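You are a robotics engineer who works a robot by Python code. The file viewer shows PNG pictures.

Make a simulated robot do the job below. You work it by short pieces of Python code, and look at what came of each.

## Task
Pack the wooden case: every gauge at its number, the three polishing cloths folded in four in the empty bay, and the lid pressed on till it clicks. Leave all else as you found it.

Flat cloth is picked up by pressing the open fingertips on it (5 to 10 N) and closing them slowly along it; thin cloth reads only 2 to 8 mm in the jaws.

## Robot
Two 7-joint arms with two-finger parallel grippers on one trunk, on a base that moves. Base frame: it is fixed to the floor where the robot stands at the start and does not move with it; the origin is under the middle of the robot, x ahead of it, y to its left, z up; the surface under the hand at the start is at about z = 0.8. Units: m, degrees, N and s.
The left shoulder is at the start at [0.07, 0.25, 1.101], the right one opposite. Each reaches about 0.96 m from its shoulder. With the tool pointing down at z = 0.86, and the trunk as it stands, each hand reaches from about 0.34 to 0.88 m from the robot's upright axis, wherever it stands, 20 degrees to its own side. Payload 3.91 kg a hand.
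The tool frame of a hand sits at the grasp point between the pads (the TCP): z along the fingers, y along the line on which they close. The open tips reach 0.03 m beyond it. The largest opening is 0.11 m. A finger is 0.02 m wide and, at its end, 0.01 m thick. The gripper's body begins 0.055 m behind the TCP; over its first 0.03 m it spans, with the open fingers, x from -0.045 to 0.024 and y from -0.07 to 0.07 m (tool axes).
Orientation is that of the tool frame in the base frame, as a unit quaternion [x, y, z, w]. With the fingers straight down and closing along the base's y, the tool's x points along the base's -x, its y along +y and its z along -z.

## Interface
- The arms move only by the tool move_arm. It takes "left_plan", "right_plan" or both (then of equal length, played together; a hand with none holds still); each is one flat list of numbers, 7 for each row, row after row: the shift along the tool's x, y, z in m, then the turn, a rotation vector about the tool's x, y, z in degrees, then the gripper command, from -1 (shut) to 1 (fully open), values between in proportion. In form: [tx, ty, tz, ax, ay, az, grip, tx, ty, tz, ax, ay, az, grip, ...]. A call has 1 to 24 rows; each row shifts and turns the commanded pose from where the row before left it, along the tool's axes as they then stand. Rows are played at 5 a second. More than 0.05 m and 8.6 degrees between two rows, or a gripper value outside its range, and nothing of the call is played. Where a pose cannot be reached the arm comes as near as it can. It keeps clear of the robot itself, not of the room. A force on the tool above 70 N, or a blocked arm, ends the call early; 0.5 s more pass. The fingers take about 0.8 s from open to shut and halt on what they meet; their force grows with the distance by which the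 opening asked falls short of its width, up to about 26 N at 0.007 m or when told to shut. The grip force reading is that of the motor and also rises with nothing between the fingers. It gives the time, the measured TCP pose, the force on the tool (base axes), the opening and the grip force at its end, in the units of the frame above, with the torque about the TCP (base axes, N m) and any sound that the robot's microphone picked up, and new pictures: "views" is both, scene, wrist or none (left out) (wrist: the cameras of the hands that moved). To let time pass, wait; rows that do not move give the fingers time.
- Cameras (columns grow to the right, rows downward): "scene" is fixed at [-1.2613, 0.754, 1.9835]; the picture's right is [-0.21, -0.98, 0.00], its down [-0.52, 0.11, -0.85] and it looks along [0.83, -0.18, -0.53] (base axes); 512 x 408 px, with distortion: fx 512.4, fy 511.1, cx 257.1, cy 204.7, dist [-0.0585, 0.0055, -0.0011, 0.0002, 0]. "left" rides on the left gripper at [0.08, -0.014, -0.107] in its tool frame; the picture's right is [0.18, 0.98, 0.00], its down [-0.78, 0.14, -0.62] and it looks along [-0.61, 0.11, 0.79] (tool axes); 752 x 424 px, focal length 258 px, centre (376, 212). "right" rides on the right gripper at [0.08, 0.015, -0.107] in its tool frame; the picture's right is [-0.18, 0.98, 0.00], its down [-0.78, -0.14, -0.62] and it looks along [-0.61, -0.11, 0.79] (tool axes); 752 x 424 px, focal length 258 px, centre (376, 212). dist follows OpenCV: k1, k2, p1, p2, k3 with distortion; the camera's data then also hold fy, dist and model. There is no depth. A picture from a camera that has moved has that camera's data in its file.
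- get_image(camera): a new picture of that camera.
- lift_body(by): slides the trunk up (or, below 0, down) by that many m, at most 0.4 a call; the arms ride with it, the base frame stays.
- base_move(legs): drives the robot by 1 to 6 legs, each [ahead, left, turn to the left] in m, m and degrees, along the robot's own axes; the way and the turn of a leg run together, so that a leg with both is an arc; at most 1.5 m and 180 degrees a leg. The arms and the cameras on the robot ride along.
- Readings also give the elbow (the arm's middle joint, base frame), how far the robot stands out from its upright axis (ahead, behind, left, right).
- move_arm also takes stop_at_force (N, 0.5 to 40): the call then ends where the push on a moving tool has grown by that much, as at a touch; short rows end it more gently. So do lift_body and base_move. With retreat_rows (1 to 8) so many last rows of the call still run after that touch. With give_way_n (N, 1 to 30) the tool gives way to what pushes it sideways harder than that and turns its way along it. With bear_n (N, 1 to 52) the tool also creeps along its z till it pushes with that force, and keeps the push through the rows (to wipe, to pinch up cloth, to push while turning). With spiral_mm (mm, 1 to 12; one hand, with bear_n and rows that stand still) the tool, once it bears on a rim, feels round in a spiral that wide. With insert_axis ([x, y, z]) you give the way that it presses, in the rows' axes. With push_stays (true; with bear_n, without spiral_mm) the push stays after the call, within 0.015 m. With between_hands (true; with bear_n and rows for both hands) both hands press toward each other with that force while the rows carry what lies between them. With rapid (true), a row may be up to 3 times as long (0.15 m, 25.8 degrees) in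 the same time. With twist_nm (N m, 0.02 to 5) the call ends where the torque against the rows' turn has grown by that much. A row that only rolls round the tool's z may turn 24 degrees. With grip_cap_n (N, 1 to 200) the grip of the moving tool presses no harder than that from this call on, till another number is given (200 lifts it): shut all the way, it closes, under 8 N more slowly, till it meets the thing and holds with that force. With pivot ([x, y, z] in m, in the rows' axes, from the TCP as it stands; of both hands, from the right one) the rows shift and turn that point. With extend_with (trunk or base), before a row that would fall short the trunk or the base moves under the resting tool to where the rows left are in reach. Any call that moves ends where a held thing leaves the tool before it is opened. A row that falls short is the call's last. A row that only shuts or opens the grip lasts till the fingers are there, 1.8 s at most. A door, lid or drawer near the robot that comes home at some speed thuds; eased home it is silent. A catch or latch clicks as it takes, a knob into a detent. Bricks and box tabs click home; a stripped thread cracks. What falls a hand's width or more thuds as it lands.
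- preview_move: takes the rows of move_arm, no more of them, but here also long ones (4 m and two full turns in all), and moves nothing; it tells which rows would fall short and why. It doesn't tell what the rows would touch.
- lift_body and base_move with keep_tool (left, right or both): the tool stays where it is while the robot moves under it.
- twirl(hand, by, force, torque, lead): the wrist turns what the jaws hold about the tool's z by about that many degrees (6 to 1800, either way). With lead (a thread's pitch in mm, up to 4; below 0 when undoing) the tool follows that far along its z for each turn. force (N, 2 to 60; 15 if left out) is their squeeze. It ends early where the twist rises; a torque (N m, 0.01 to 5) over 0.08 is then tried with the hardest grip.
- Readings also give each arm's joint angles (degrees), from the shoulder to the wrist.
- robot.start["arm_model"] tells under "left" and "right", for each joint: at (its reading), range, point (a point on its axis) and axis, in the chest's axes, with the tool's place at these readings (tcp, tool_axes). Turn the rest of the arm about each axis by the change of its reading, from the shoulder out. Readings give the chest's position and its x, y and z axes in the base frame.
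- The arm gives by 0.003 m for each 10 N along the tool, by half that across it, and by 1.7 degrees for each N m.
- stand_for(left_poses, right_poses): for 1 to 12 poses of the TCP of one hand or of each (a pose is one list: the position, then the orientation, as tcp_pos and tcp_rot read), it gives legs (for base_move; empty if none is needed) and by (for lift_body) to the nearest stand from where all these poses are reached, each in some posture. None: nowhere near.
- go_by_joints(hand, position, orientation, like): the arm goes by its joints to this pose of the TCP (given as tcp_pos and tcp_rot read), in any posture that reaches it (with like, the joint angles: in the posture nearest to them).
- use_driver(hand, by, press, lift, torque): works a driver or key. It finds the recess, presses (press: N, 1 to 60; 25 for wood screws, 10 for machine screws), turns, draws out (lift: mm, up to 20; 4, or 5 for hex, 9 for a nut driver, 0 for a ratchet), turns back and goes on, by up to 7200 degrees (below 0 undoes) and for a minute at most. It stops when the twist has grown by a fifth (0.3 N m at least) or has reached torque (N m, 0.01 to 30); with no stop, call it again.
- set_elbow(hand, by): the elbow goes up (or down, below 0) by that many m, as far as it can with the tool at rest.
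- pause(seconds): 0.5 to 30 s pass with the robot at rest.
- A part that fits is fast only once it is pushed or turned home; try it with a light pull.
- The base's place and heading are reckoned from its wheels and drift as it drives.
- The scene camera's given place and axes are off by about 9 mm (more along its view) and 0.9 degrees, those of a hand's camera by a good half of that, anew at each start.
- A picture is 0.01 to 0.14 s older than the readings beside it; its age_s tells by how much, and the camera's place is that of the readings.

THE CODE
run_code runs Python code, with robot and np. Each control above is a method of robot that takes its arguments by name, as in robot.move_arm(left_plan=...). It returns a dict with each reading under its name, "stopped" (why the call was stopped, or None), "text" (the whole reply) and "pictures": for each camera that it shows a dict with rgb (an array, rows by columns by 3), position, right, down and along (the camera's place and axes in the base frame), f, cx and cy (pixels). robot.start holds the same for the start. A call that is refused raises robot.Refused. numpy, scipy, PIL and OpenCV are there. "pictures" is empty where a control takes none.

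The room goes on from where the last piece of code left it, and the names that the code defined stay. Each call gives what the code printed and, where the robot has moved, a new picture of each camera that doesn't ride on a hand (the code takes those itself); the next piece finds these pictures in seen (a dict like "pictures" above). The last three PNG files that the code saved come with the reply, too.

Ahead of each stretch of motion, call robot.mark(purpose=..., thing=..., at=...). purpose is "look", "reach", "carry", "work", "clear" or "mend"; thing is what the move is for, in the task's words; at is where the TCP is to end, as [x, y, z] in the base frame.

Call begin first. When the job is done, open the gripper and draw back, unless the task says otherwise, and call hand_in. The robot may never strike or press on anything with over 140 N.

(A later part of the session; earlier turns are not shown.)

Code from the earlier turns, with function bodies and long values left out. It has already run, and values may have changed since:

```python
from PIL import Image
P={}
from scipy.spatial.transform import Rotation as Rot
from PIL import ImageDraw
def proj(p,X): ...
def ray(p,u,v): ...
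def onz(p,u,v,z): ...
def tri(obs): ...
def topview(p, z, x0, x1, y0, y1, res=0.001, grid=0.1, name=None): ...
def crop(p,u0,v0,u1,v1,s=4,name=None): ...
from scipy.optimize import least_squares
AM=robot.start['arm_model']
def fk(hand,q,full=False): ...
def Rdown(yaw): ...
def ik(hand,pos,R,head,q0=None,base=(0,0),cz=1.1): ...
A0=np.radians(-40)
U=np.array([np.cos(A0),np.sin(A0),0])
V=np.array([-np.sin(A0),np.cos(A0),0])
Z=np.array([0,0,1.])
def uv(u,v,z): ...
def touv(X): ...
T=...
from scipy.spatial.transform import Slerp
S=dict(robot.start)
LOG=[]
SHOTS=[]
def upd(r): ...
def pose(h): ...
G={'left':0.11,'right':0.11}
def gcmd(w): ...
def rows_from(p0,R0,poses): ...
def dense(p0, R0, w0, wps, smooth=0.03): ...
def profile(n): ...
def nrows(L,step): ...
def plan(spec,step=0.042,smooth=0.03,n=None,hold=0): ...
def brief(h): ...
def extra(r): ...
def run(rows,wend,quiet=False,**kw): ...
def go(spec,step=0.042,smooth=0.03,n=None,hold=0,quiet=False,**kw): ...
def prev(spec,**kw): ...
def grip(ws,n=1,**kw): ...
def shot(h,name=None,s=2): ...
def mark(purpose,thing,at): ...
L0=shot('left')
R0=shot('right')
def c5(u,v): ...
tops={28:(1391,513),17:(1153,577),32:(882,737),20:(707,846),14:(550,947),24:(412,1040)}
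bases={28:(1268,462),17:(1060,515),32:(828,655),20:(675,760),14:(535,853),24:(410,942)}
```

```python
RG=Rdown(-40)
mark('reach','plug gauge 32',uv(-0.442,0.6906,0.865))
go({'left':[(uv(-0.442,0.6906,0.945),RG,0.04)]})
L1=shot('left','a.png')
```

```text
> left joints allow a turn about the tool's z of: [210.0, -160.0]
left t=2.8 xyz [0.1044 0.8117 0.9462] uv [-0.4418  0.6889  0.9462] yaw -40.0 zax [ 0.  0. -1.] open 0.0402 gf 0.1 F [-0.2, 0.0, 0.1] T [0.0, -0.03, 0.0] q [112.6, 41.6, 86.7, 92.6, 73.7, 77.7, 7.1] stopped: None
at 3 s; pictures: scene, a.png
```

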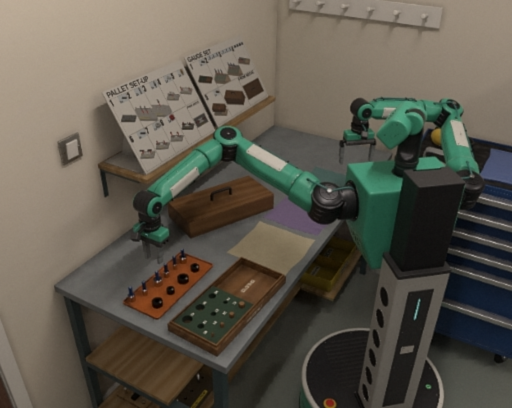

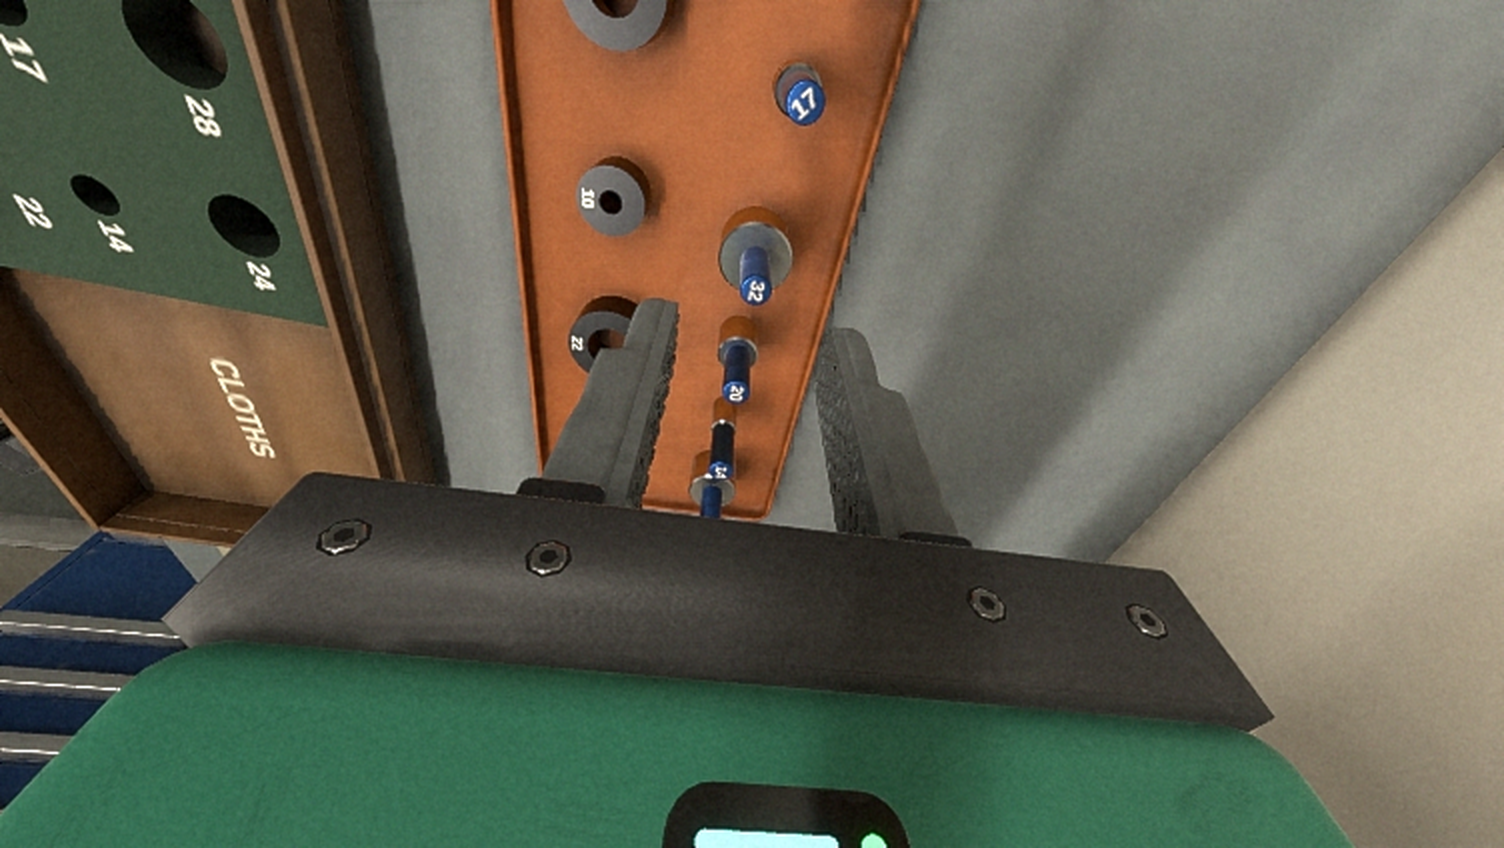

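```python
def zoom(p,u0,v0,u1,v1,s=8,name=None,pts=None,gam=1.0,step=10):
    a=p['rgb'][v0:v1,u0:u1].astype(float)/255
    a=(np.clip(a,0,1)**gam*255).astype(np.uint8)
    im=Image.fromarray(a).resize(((u1-u0)*s,(v1-v0)*s),Image.BICUBIC);d=ImageDraw.Draw(im)
    for u in range(int(np.ceil(u0/step))*step,u1,step):
        x=(u-u0+.5)*s;d.line([x,0,x,6],fill=(255,255,0));d.text((x+2,6),str(u),fill=(255,255,0))
    for v in range(int(np.ceil(v0/step))*step,v1,step):
        y=(v-v0+.5)*s;d.line([0,y,6,y],fill=(255,255,0));d.text((8,y-5),str(v),fill=(255,255,0))
    if pts is not None:
        for u,v in pts:
            x=(u-u0+.5)*s;y=(v-v0+.5)*s;d.ellipse([x-1.2,y-1.2,x+1.2,y+1.2],fill=(255,0,0))
    if name: im.save(name)
    return im
def tool2w(p,X): return p['tp']+np.atleast_2d(X)@p['tR'].T
def tips(p,w=None):
    w=p['open'] if w is None else w
    return tool2w(p,[[sx*0.01,sy*(w/2+t),0.03] for sx in(1,-1) for sy in(1,-1) for t in(0,0.01)])
zoom(L1,280,70,470,220,8,'a.png',proj(L1,tips(L1)))
zoom(L0,220,120,300,200,12,'b.png',proj(L0,tips(L0)))
zoom(L0,445,150,525,230,12,'c.png',proj(L0,tips(L0)))
print(proj(L1,tips(L1)),proj(L0,tips(L0)))
```

```text
[[410.1699 169.6864]
 [426.1863 172.2999]
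 [343.3995 158.7911]
 [326.1704 155.9797]
 [402.1846 196.7253]
 [417.1012 198.9722]
 [340.1648 187.3831]
 [324.2046 184.9789]] [[465.7407 178.0194]
 [480.9942 180.5381]
 [282.8292 147.8173]
 [264.6909 144.8224]
 [453.9562 203.8246]
 [468.2093 206.0003]
 [284.1219 177.8993]
 [267.3882 175.3449]]
at 3 s; pictures: a.png, b.png, c.png
```

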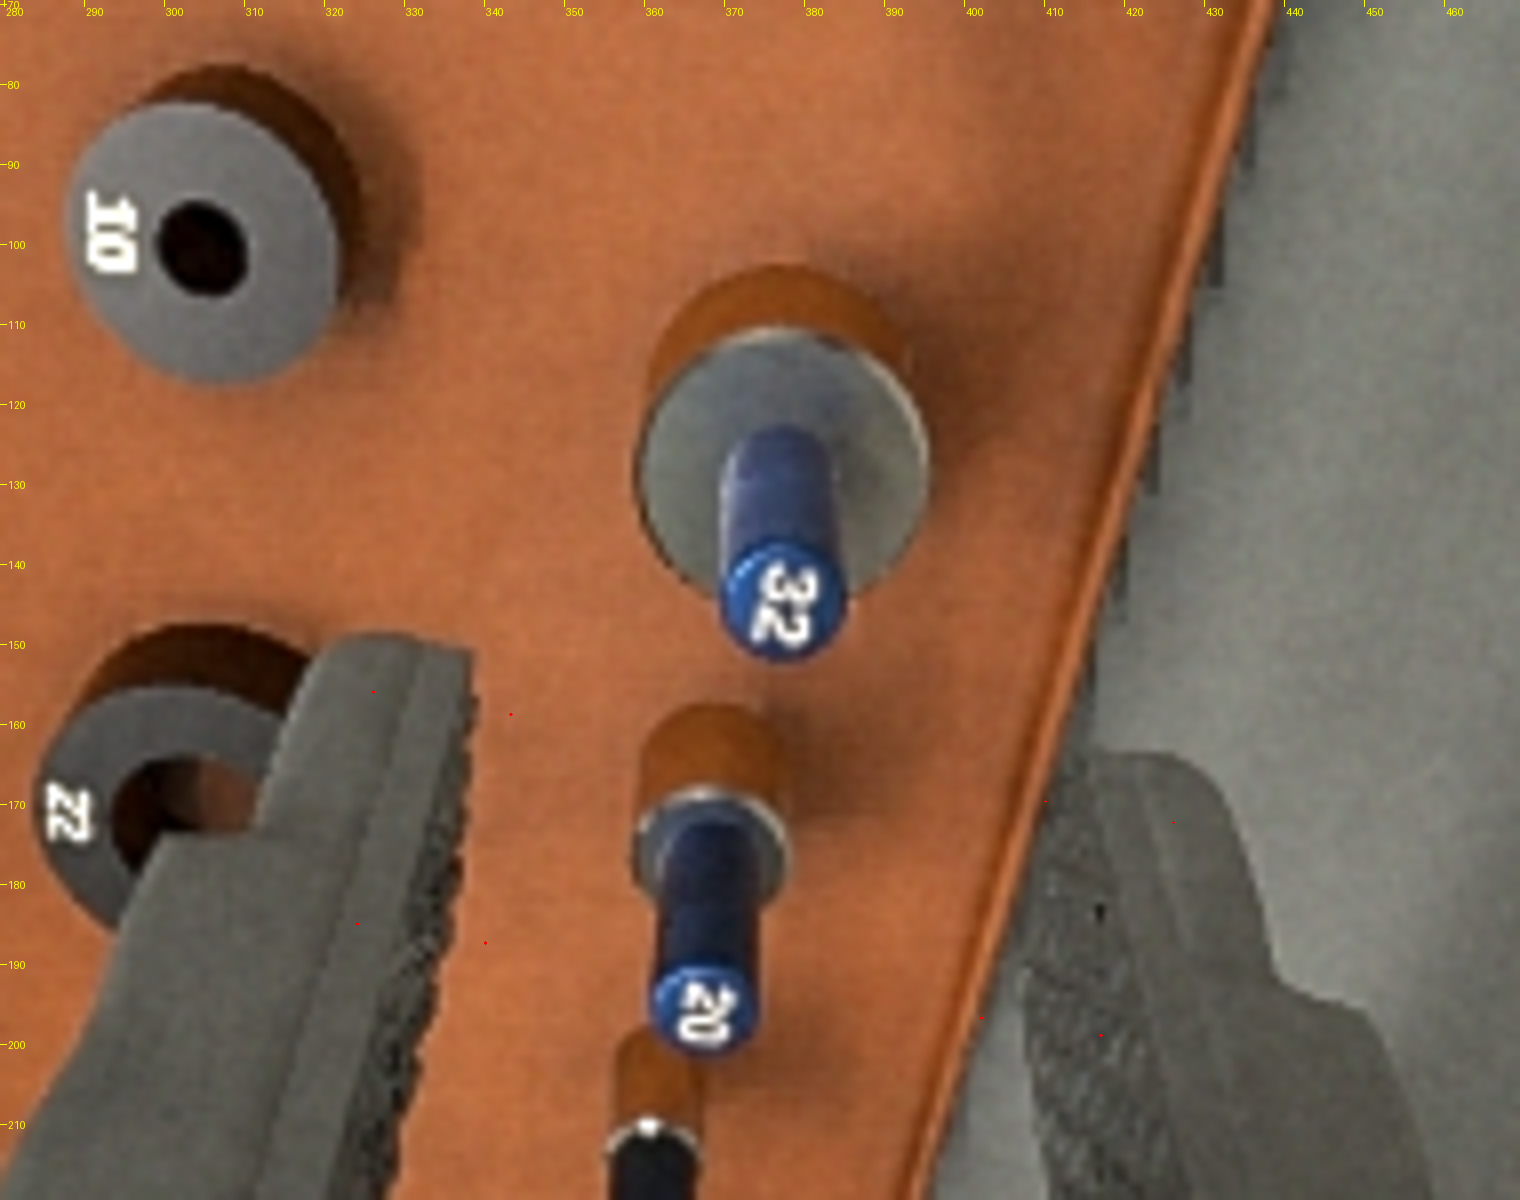

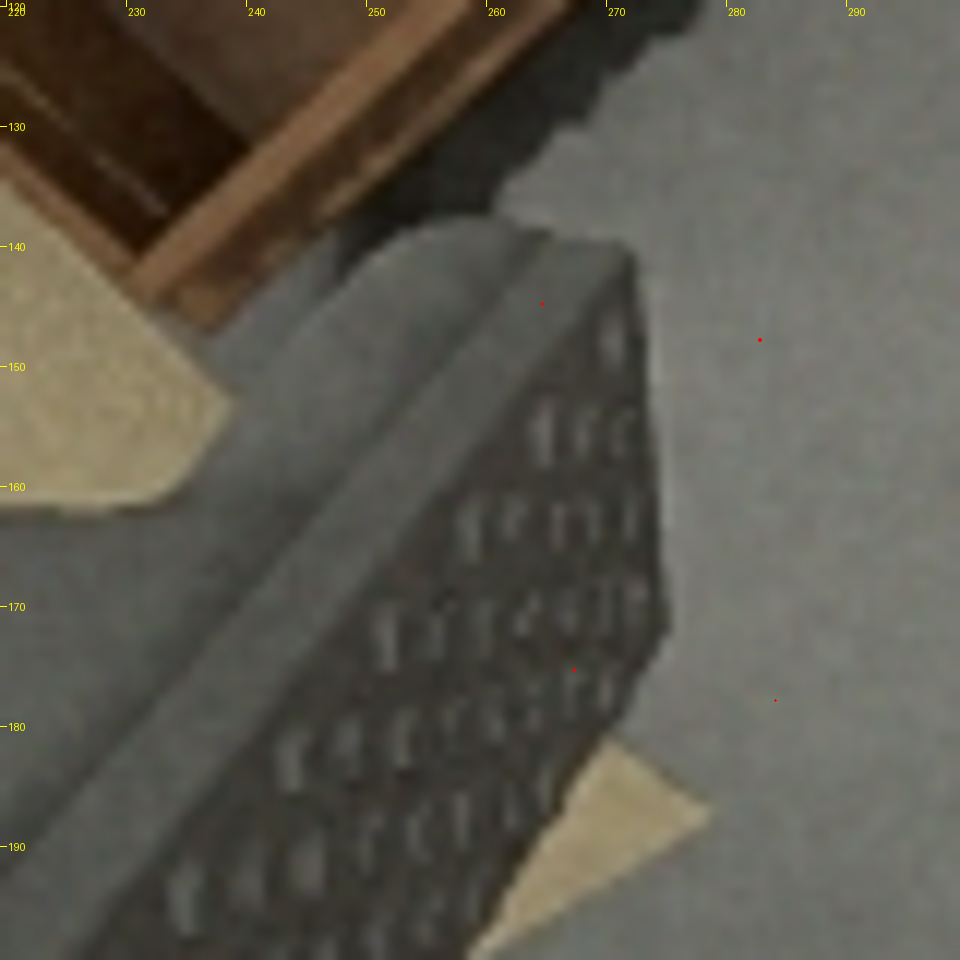

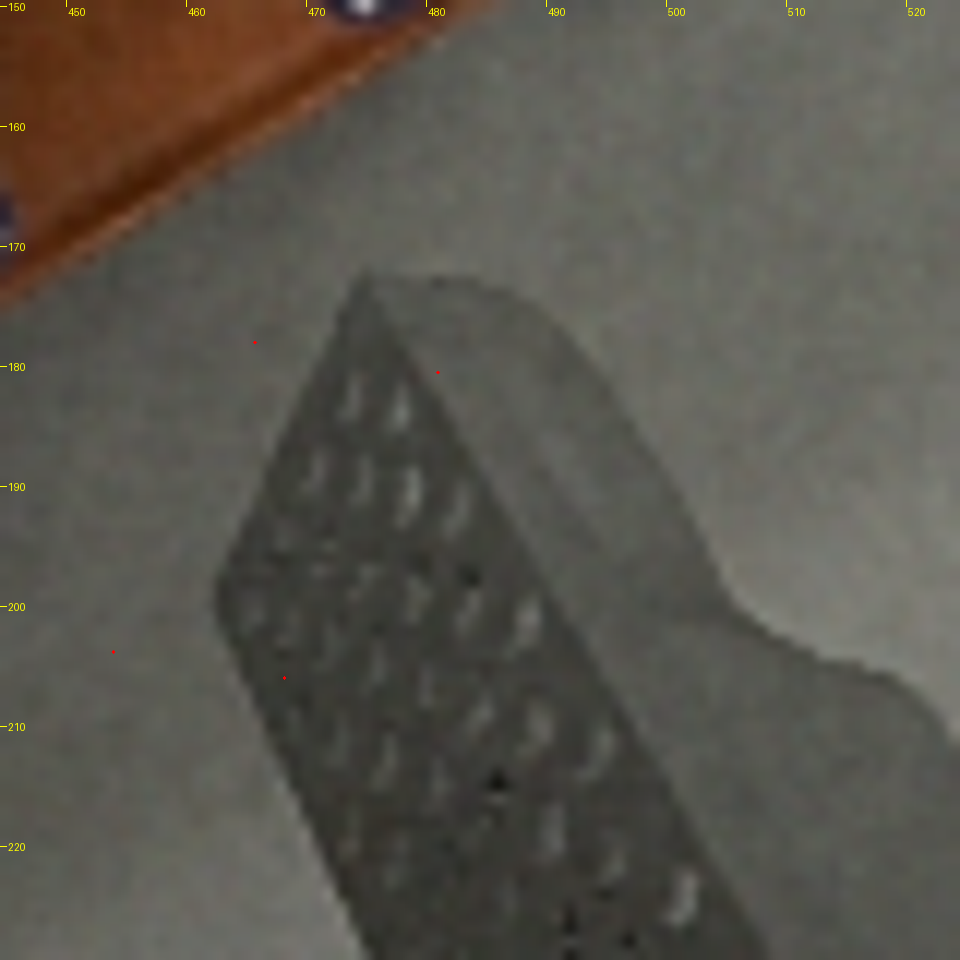

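```python
zoom(L0,330,90,490,220,9,'a.png')
zoom(L0,430,10,600,135,9,'b.png')
zoom(L1,270,0,430,270,5,'c.png')
```

```text
at 3 s; pictures: a.png, b.png, c.png
```

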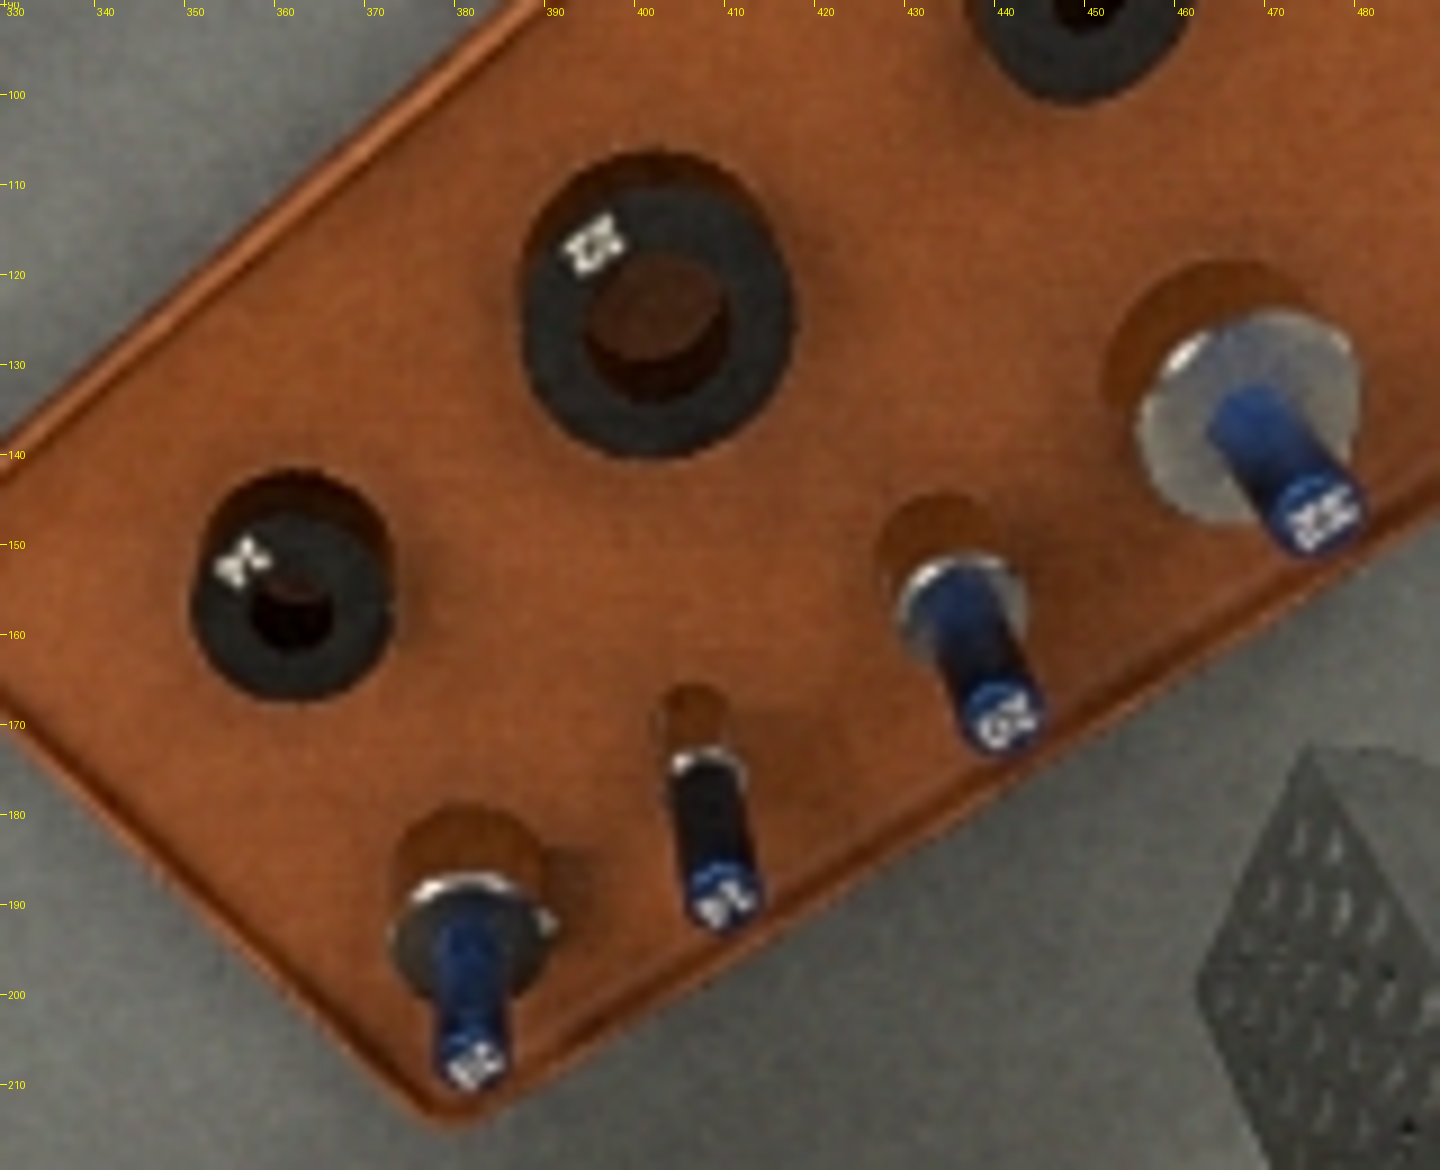

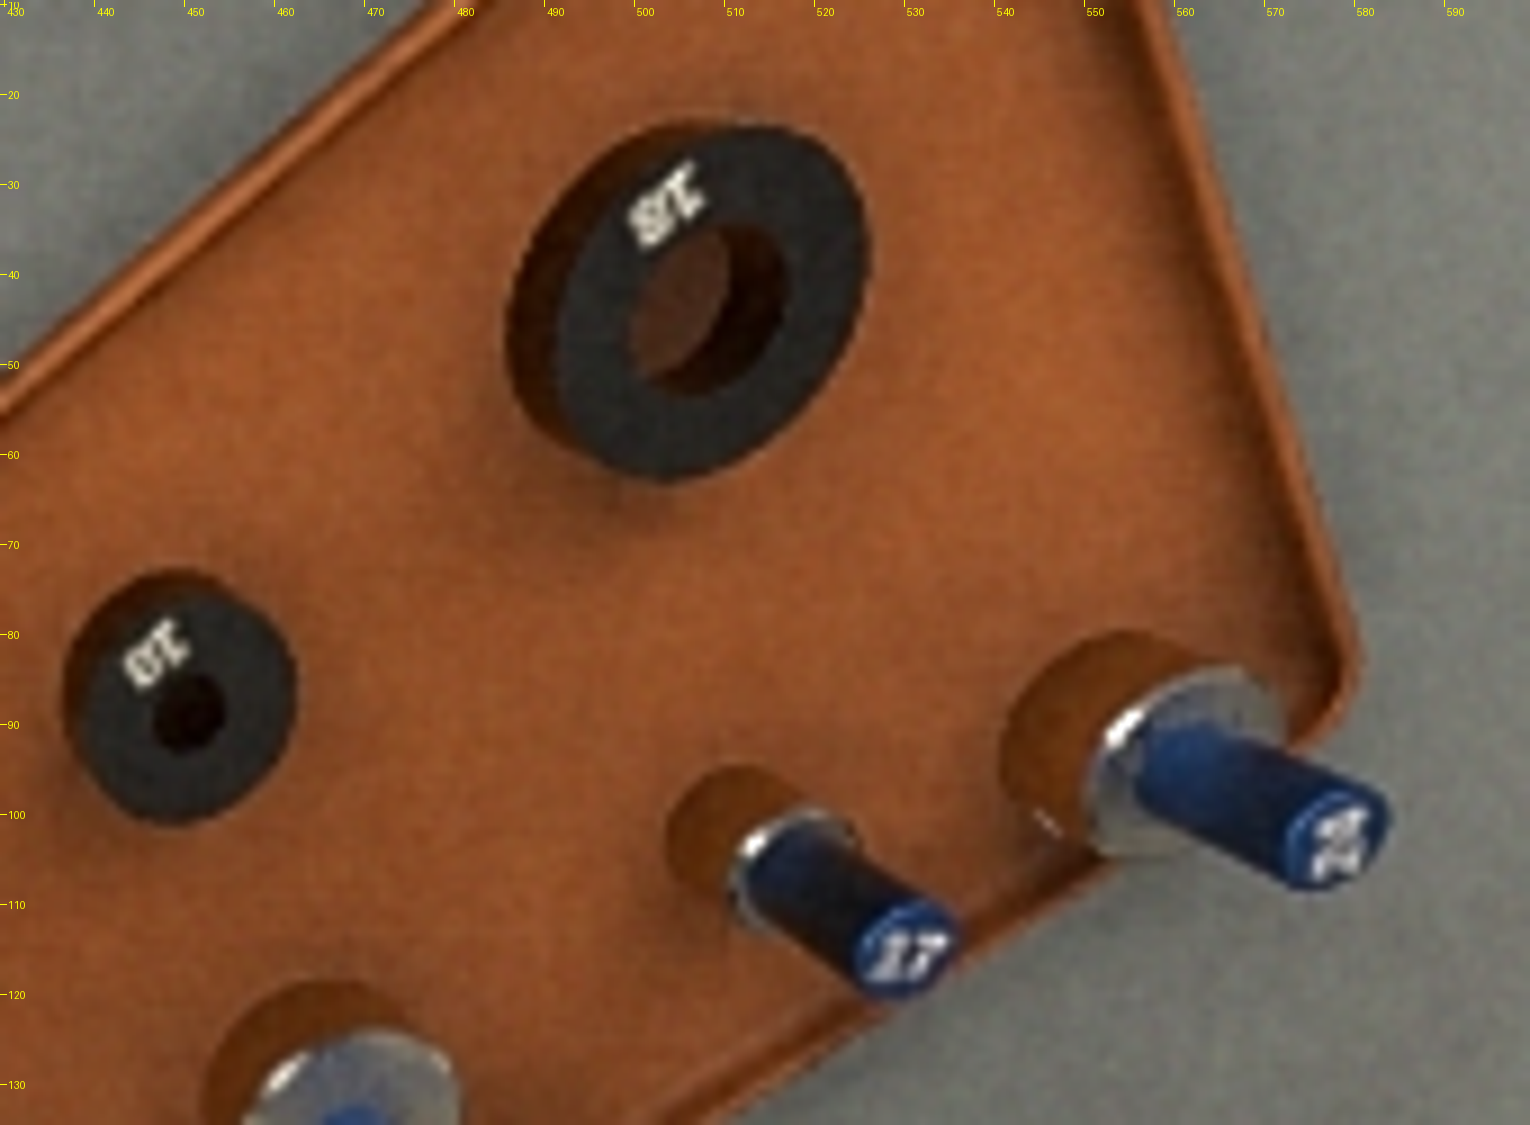

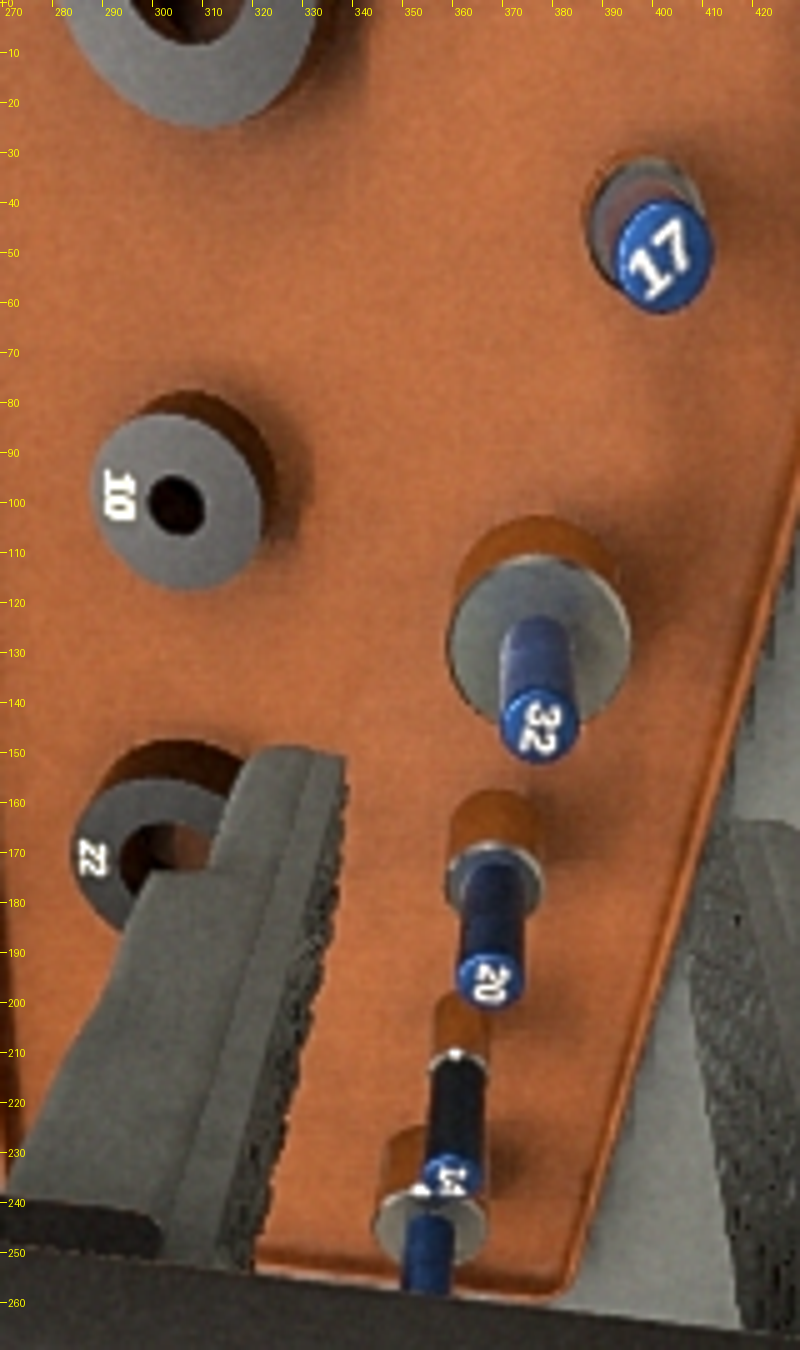

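```python
def zp(u0,v0,s): return lambda x,y:(u0+x/s-.5,v0+y/s-.5)
a=zp(330,90,9);b=zp(430,10,9);c=zp(280,70,8);d=zp(270,0,5);e=zp(0,0,2)
OBS={'p32':[(L0,*a(1317,513)),(L1,*c(784,602))],'p20':[(L0,*a(1002,718)),(L1,*c(705,1012))],'p14':[(L0,*a(725,901)),(L1,*d(452,1178))],
'p17':[(L0,*b(908,951)),(L1,*d(664,256))],'r10':[(L0,*b(189,713)),(L1,*c(203,248))],'l10':[(L0,*b(156,654)),(L1,*c(112,232))],'l22':[(L0,*a(594,245)),(L1,*c(68,815))],
's32':[(L0,*a(1250,416)),(L1,*c(782,468))],'s24':[(L0,*a(472,940)),(L1,*d(429,1225))],'gc':[(L0,*e(664,93)),(L1,*e(329,327))],'S':[(L0,*e(416,90)),(L1,*e(261,447))]}
for k,o in OBS.items():
    X,er=tri(o);print(k,touv(X),np.round(er,4))
NOM={}
for h,p in(('left',L0),('right',R0)):
    NOM[h]=(p['tR'].T@(p['position']-p['tp']),p['tR'].T@np.array([p['right'],p['down'],p['along']]).T)
print(NOM, L1['tR'].T@(L1['position']-L1['tp']),L1['tR'].T@np.array([L1['right'],L1['down'],L1['along']]).T)
```

```text
p32 [-0.4401  0.6908  0.8572] [0.0015 0.0015]
p20 [-0.3905  0.6907  0.8583] [0.0016 0.0016]
p14 [-0.3417  0.6906  0.8592] [0.0015 0.0015]
p17 [-0.5059  0.6955  0.856 ] [0.001 0.001]
r10 [-0.4516  0.6252  0.8178] [0.0009 0.0009]
l10 [-0.4518  0.6157  0.8186] [0.0009 0.0009]
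l22 [-0.3797  0.6093  0.8199] [0.0012 0.0012]
s32 [-0.4407  0.6909  0.822 ] [0.0011 0.0011]
s24 [-0.293   0.69    0.8249] [0.0016 0.0016]
gc [-0.3757  0.5013  0.8359] [0.0012 0.0012]
S [-0.2601  0.409   0.8066] [0.0002 0.0002]
{'left': (array([ 0.08  , -0.0138, -0.1079]), array([[ 0.1794, -0.7751, -0.6059],
       [ 0.9838,  0.1416,  0.11  ],
       [ 0.0006, -0.6158,  0.7878]])), 'right': (array([ 0.0808,  0.0145, -0.1077]), array([[-0.176 , -0.7755, -0.6063],
       [ 0.9844, -0.1389, -0.108 ],
       [-0.0006, -0.6158,  0.7879]]))} [ 0.0801 -0.0137 -0.1077] [[ 0.1784 -0.7764 -0.6043]
 [ 0.9839  0.1399  0.1109]
 [-0.0015 -0.6144  0.7889]]
at 3 s; pictures: none, as the robot has not moved
```

```python
def orth(M): u,_,vt=np.linalg.svd(M);return u@vt
def camR(p): return orth(np.array([p['right'],p['down'],p['along']]).T)
NOM['left']=(np.array([0.0800,-0.01375,-0.1078]),orth((NOM['left'][1]+L1['tR'].T@camR(L1))/2))
NOM['right']=(np.array([0.0804,0.0145,-0.1077]),orth(NOM['right'][1]))
CAL={'left':np.zeros(6),'right':np.zeros(6)}   # shift and turn in the camera's own axes
def toolR(p): return camR(p)@NOM[p['cam']][1].T
def cal(p,c=None,e=None):
    h=p['cam']
    if h=='scene': return p
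    c=CAL[h] if c is None else c
    Rt=toolR(p);tp=p['tp']
    if e is not None:
        tp=tp+e[:3];Rt=Rot.from_rotvec(e[3:]).as_matrix()@Rt
    t0,Rn=NOM[h]
    Rc=Rt@Rn@Rot.from_rotvec(c[3:]).as_matrix();q=dict(p)
    q.update(position=tp+Rt@(t0+Rn@c[:3]),right=Rc[:,0],down=Rc[:,1],along=Rc[:,2],tR=Rt,tp=tp)
    return q
FT=[(L0,-1,1,272.0,139.7),(L0,-1,-1,275.2,171.7),(L0,1,1,475.0,172.2),(L0,1,-1,462.3,199.3),(L1,-1,1,338.7,150.5),(L1,1,-1,407.5,190.5)]
def BA(OBS,FT,h='left',sp=0.0008,sr=0.15,stip=0.001,verbose=True,extra_res=None):
    keys=list(OBS);ids=sorted({o[0]['id'] for k in keys for o in OBS[k]})
    X0=np.array([tri([(cal(p),u,v) for p,u,v in OBS[k]])[0] for k in keys])
    def un(x): return x[:6],x[6:9],dict(zip(ids,x[9:9+6*len(ids)].reshape(-1,6))),dict(zip(keys,x[9+6*len(ids):].reshape(-1,3)))
    def f(x):
        c,g,E,X=un(x);r=[]
        cams={i:cal(SHOTS[i],c,E[i]) for i in ids}
        for k in keys:
            for p,u,v in OBS[k]: r+=list((proj(cams[p['id']],X[k])[0]-[u,v])/0.4)
        for p,sy,sx,u,v in FT:
            q=cal(p,c);r+=list((proj(q,tool2w(q,[sx*(0.01+g[0]),sy*(p['open']/2+g[1]),0.03+g[2]]))[0]-[u,v])/0.5)
        n=len(r)
        r+=list(c[:3]/[0.003,0.003,0.007])+list(c[3:]/np.radians(0.5))+list(g/[0.001,0.001,stip])
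        for i in ids: r+=list(E[i][:3]/sp)+list(E[i][3:]/np.radians(sr))
        if extra_res: r+=list(extra_res(X))
        f.n=n
        return np.array(r)
    s=least_squares(f,np.r_[CAL[h],np.zeros(3+6*len(ids)),X0.ravel()],x_scale=0.001)
    c,g,E,X=un(s.x)
    if verbose:
        print('cal',c[:3]*1000,np.degrees(c[3:]),'tool shift',NOM[h][1]@c[:3]*1000,'finger',g*1000,'cost',s.cost,'rms',np.sqrt(np.mean(s.fun[:f.n]**2)))
        for i in ids: print(' shot',i,E[i][:3]*1000,np.degrees(E[i][3:]))
        for k in keys: print(' ',k,touv(X[k]))
    return c,g,E,X,s
o1=BA(OBS,FT);o2=BA(OBS,FT,stip=0.01);o3=BA(OBS,[])
```

```text
cal [-0.2133  1.4856 11.3309] [-0.2841 -0.0951  0.3612] tool shift [-8.0475  1.2506  8.0198] finger [-0.4312  1.3359 -0.0846] cost 20.57998832713589 rms 0.7135735675075363
 shot 0 [-0.2913  0.3034  0.4133] [ 0.0589 -0.0449 -0.2329]
 shot 3 [ 0.2913 -0.3034 -0.4133] [-0.0066  0.057   0.261 ]
  p32 [-0.4341  0.6921  0.8606]
  p20 [-0.386   0.6921  0.8601]
  p14 [-0.3383  0.6921  0.8599]
  p17 [-0.4968  0.6958  0.8624]
  r10 [-0.4453  0.6296  0.8225]
  l10 [-0.4454  0.6206  0.8231]
  l22 [-0.3758  0.614   0.8226]
  s32 [-0.4347  0.6921  0.8272]
  s24 [-0.2906  0.6916  0.8264]
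  gc [-0.3726  0.5096  0.837 ]
  S [-0.2597  0.4185  0.8064]
cal [-0.2168  2.2526 10.2488] [-0.3162 -0.0935  0.3581] tool shift [-7.9883  1.2356  6.6947] finger [-0.4305  1.3283 -1.4753] cost 20.518204926670013 rms 0.7142840059732685
 shot 0 [-0.3099  0.3008  0.4027] [ 0.0575 -0.0427 -0.2307]
 shot 3 [ 0.3099 -0.3008 -0.4027] [-0.0062  0.0561  0.2602]
  p32 [-0.4341  0.6921  0.862 ]
  p20 [-0.3859  0.6921  0.8615]
  p14 [-0.3382  0.6921  0.8614]
  p17 [-0.4967  0.6958  0.8638]
  r10 [-0.4452  0.6297  0.824 ]
  l10 [-0.4454  0.6206  0.8245]
  l22 [-0.3757  0.614   0.8241]
  s32 [-0.4346  0.6921  0.8286]
  s24 [-0.2906  0.6916  0.8279]
  gc [-0.3725  0.5096  0.8384]
  S [-0.2597  0.4186  0.808 ]
cal [0.1083 2.1166 8.8082] [-0.4486  0.0591  0.02  ] tool shift [-6.9529  1.3772  5.6424] finger [ 0. -0.  0.] cost 17.468348311722963 rms 0.7551001164863292
 shot 0 [0.0307 0.2762 0.4773] [ 0.0592 -0.0817 -0.2434]
 shot 3 [-0.0307 -0.2762 -0.4773] [-0.0035  0.0721  0.2454]
  p32 [-0.4349  0.6923  0.8628]
  p20 [-0.3867  0.6927  0.8625]
  p14 [-0.3389  0.6929  0.8625]
  p17 [-0.4977  0.6957  0.8643]
  r10 [-0.4456  0.6297  0.8247]
  l10 [-0.4457  0.6206  0.8253]
  l22 [-0.3759  0.6145  0.8251]
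  s32 [-0.4354  0.6923  0.8294]
  s24 [-0.2911  0.6927  0.8291]
  gc [-0.3721  0.51    0.8397]
  S [-0.2589  0.4198  0.8098]
at 3 s; pictures: none, as the robot has not moved
```

```python
CAL['left']=o1[0]
go({'left':[(uv(-0.4341,0.6921,0.898),RG,0.034)]})
L2=shot('left')
X=o1[3]
q=cal(L2)
zoom(L2,250,20,480,300,5,'a.png',np.r_[proj(q,[X[k] for k in X]),proj(q,tips(q))])
```

```text
> left joints allow a turn about the tool's z of: [220.0, -160.0]
left t=3.7 xyz [0.1124 0.809  0.8975] uv [-0.4339  0.692   0.8975] yaw -40.0 zax [-0.001 -0.002 -1.   ] open 0.0342 gf 0.1 F [-0.1, -0.1, 0.1] T [0.0, -0.02, 0.0] q [109.8, 42.3, 93.5, 93.2, 75.9, 72.7, 7.1] stopped: None
at 4 s; pictures: scene, a.png
```

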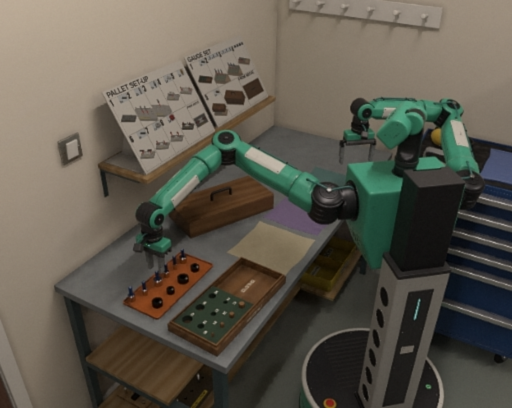

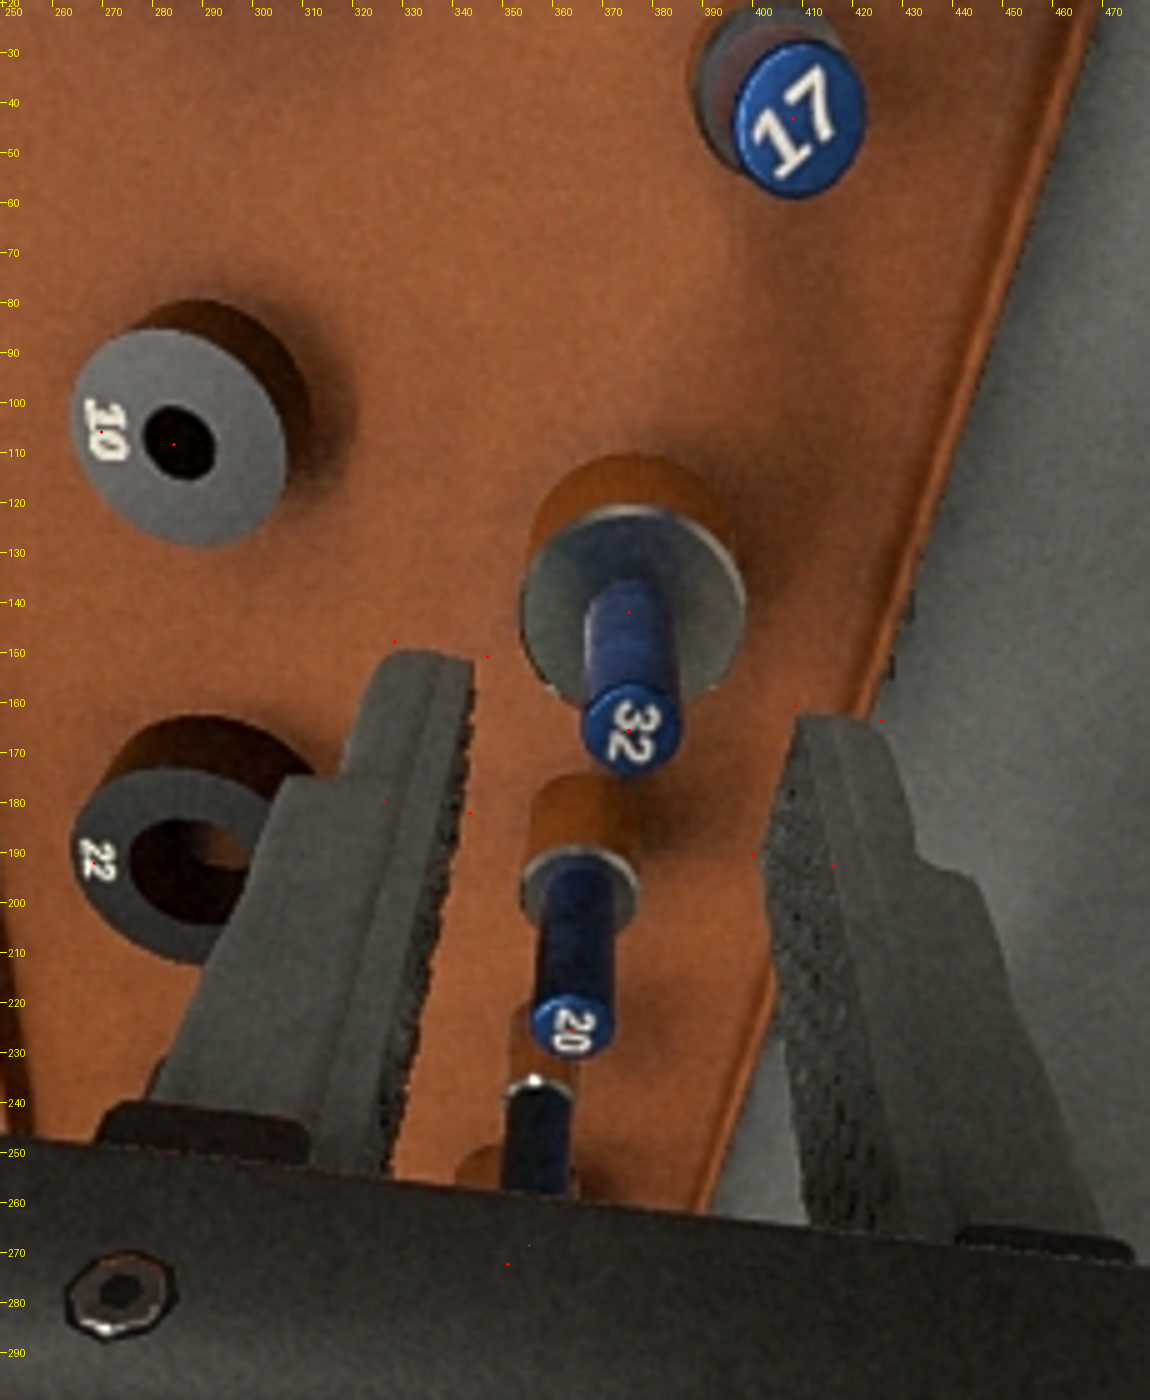

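```python
a=zp(250,20,5)
for k,xy in {'p32':(633,730),'p20':(573,1027),'p17':(801,120),'r10':(179,443),'l10':(106,430),'l22':(98,861),'s32':(633,612)}.items(): OBS[k].append((L2,*a(*xy)))
FT+=[(L2,-1,1,*a(474,660)),(L2,1,1,*a(799,715)),(L2,1,-1,*a(760,860))]
o1=BA(OBS,FT);CAL['left']=o1[0];X=o1[3]
p=(X['p32']+X['s32'])/2;p[2]=0.870
go({'left':[(p,RG,0.030)]},step=0.02)
L3=shot('left')
grip({'left':0.0})
L4=shot('left')
im=Image.new('RGB',(1440,1200));im.paste(zoom(L3,320,100,440,300,6),(0,0));im.paste(zoom(L4,320,100,440,300,6),(720,0));im.save('a.png')
```

```text
cal [ 0.4637  1.4176 12.0923] [-0.2219 -0.28    0.2962] tool shift [-8.3344  1.9911  8.6615] finger [-0.4458  1.0284 -0.1011] cost 27.108725074505955 rms 0.7303458496326368
 shot 0 [-0.2945  0.3272  0.4924] [ 0.0765 -0.0356 -0.2774]
 shot 3 [ 0.5053 -0.0708 -0.5686] [0.0075 0.0603 0.2298]
 shot 4 [-0.2108 -0.2564  0.0763] [-0.016  -0.0197  0.0779]
  p32 [-0.4336  0.6925  0.859 ]
  p20 [-0.3854  0.6923  0.8584]
  p14 [-0.3376  0.6923  0.8584]
  p17 [-0.4964  0.6965  0.8604]
  r10 [-0.4449  0.6297  0.821 ]
  l10 [-0.4451  0.6206  0.8217]
  l22 [-0.3753  0.614   0.8212]
  s32 [-0.4342  0.6924  0.8255]
  s24 [-0.2898  0.6916  0.8247]
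  gc [-0.3723  0.5094  0.8362]
  S [-0.2594  0.4178  0.8058]
   > left joints allow a turn about the tool's z of: [220.0, -160.0]
left t=4.5 xyz [0.1127 0.8098 0.8699] uv [-0.4342  0.6928  0.8699] yaw -40.1 zax [-0.003 -0.003 -1.   ] open 0.0304 gf 0.0 F [0.3, 0.2, -0.1] T [-0.03, 0.03, 0.0] q [108.2, 43.4, 97.1, 92.8, 77.1, 70.0, 6.9] stopped: None
   > left_mean force: [0.29, -0.01, 0.33]
   > right_mean force: [0.11, -0.16, 0.0]
   > left joints allow a turn about the tool's z of: [220.0, -160.0]
left t=5.0 xyz [0.1131 0.8096 0.8707] uv [-0.4338  0.6929  0.8707] yaw -40.1 zax [-0.003 -0.003 -1.   ] open 0.0116 gf 26.1 F [0.9, 0.2, 1.0] T [-0.01, -0.03, 0.0] q [108.2, 43.4, 97.1, 92.7, 77.0, 70.1, 7.0] stopped: None
at 5 s; pictures: scene, a.png
```

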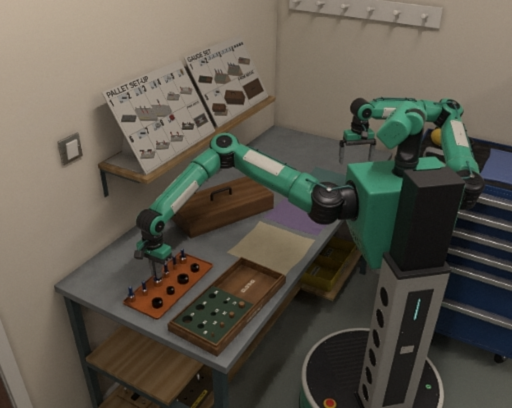

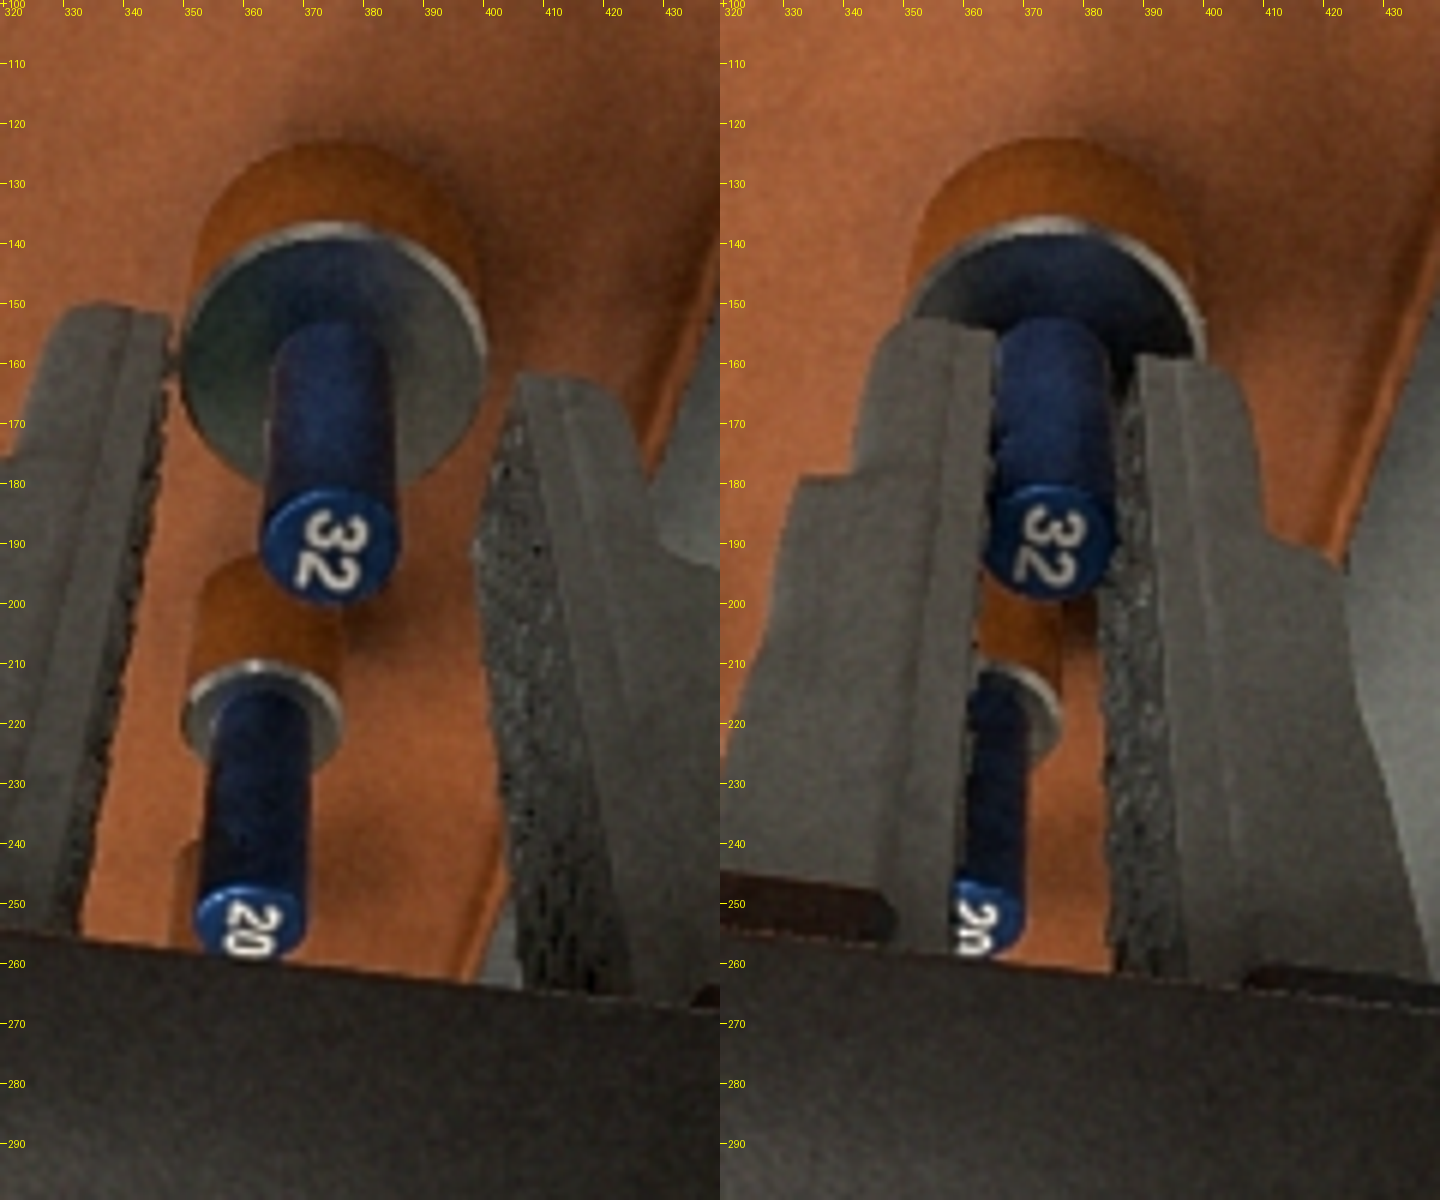

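```python
q=cal(L1)
H={}
for k,xy in {24:(243,226),28:(176,35),14:(95,195)}.items(): H[k]=onz(q,*e(*xy),0.836);print(k,touv(H[k]))
H[32]=2*H[28]-H[24];print(touv(H[32]))
GR={32:pose('left')}
p,_=pose('left')
t=H[32].copy();t[2]=0.945
mark('carry','plug gauge 32',t-[0,0,0.06])
go({'left':[(p+[0,0,0.075],RG),(t,RG)]})
L5=shot('left','a.png')
```

```text
24 [-0.4156  0.4892  0.836 ]
28 [-0.4776  0.4938  0.836 ]
14 [-0.4185  0.4385  0.836 ]
[-0.5397  0.4984  0.836 ]
   > left joints allow a turn about the tool's z of: [170.0, -190.0]
left t=7.3 xyz [-0.0938  0.7277  0.944 ] uv [-0.5396  0.4972  0.944 ] yaw -40.0 zax [ 0.004  0.005 -1.   ] open 0.0116 gf 27.0 F [0.2, 0.4, -1.8] T [-0.06, 0.02, 0.0] q [121.0, 56.7, 72.4, 104.3, 76.4, 77.7, -22.2] stopped: None
at 7 s; pictures: scene, a.png
```

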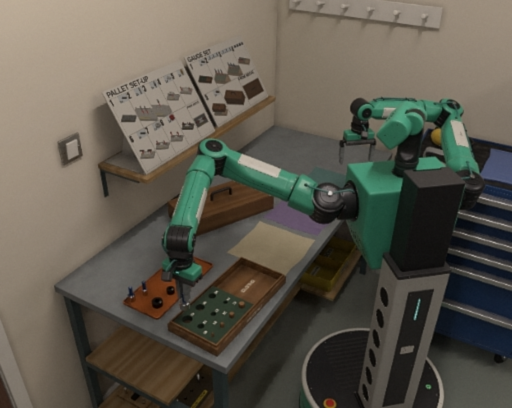

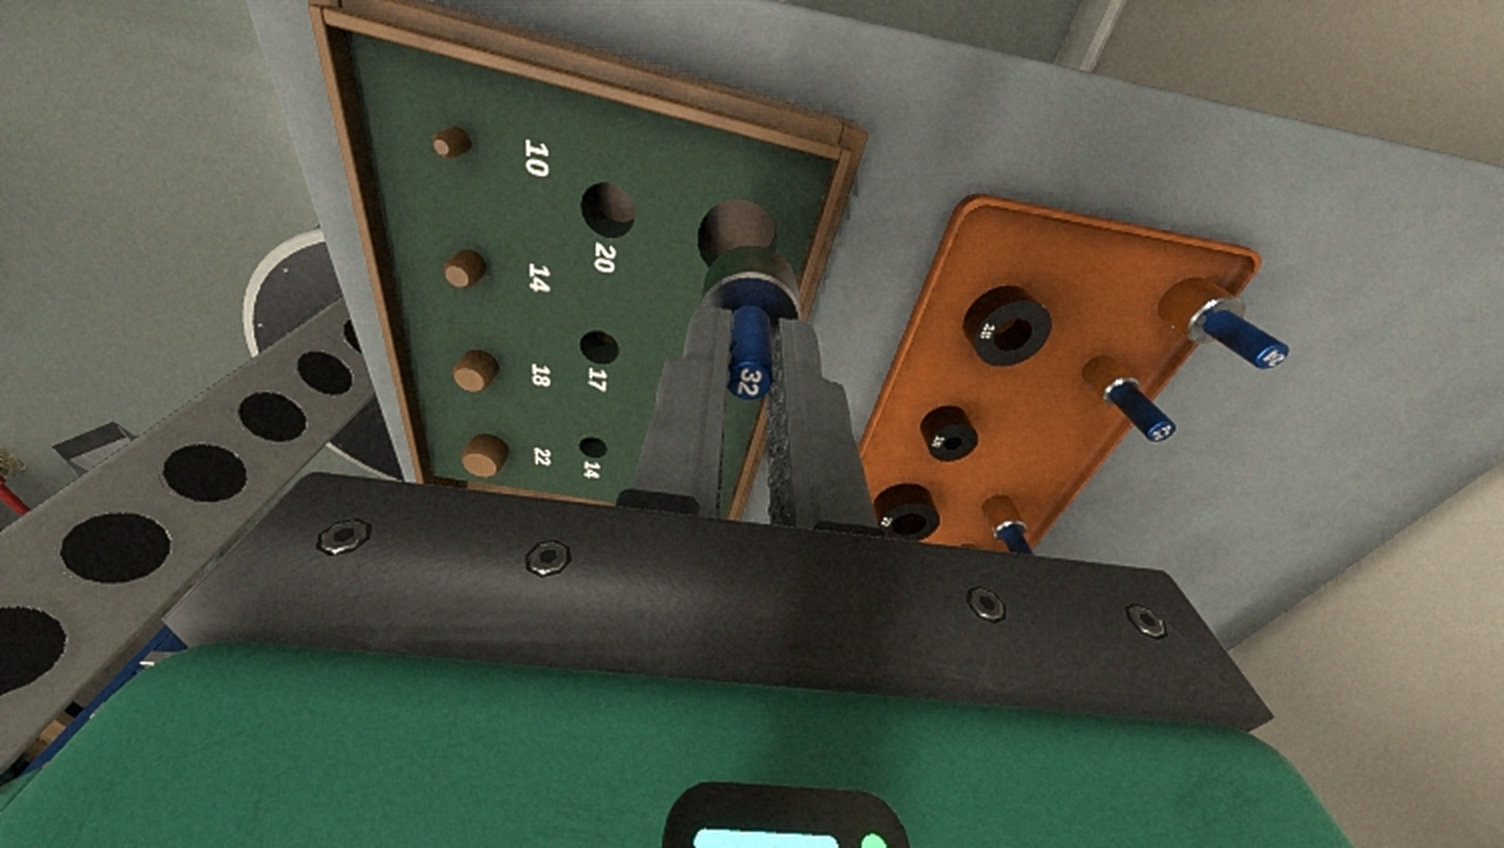

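```python
zoom(L5,200,50,420,260,7,'a.png',gam=0.7)
zoom(L1,0,0,180,170,8,'b.png',gam=0.7)
zoom(L5,470,120,660,280,7,'c.png',gam=0.8)
```

```text
at 7 s; pictures: a.png, b.png, c.png
```

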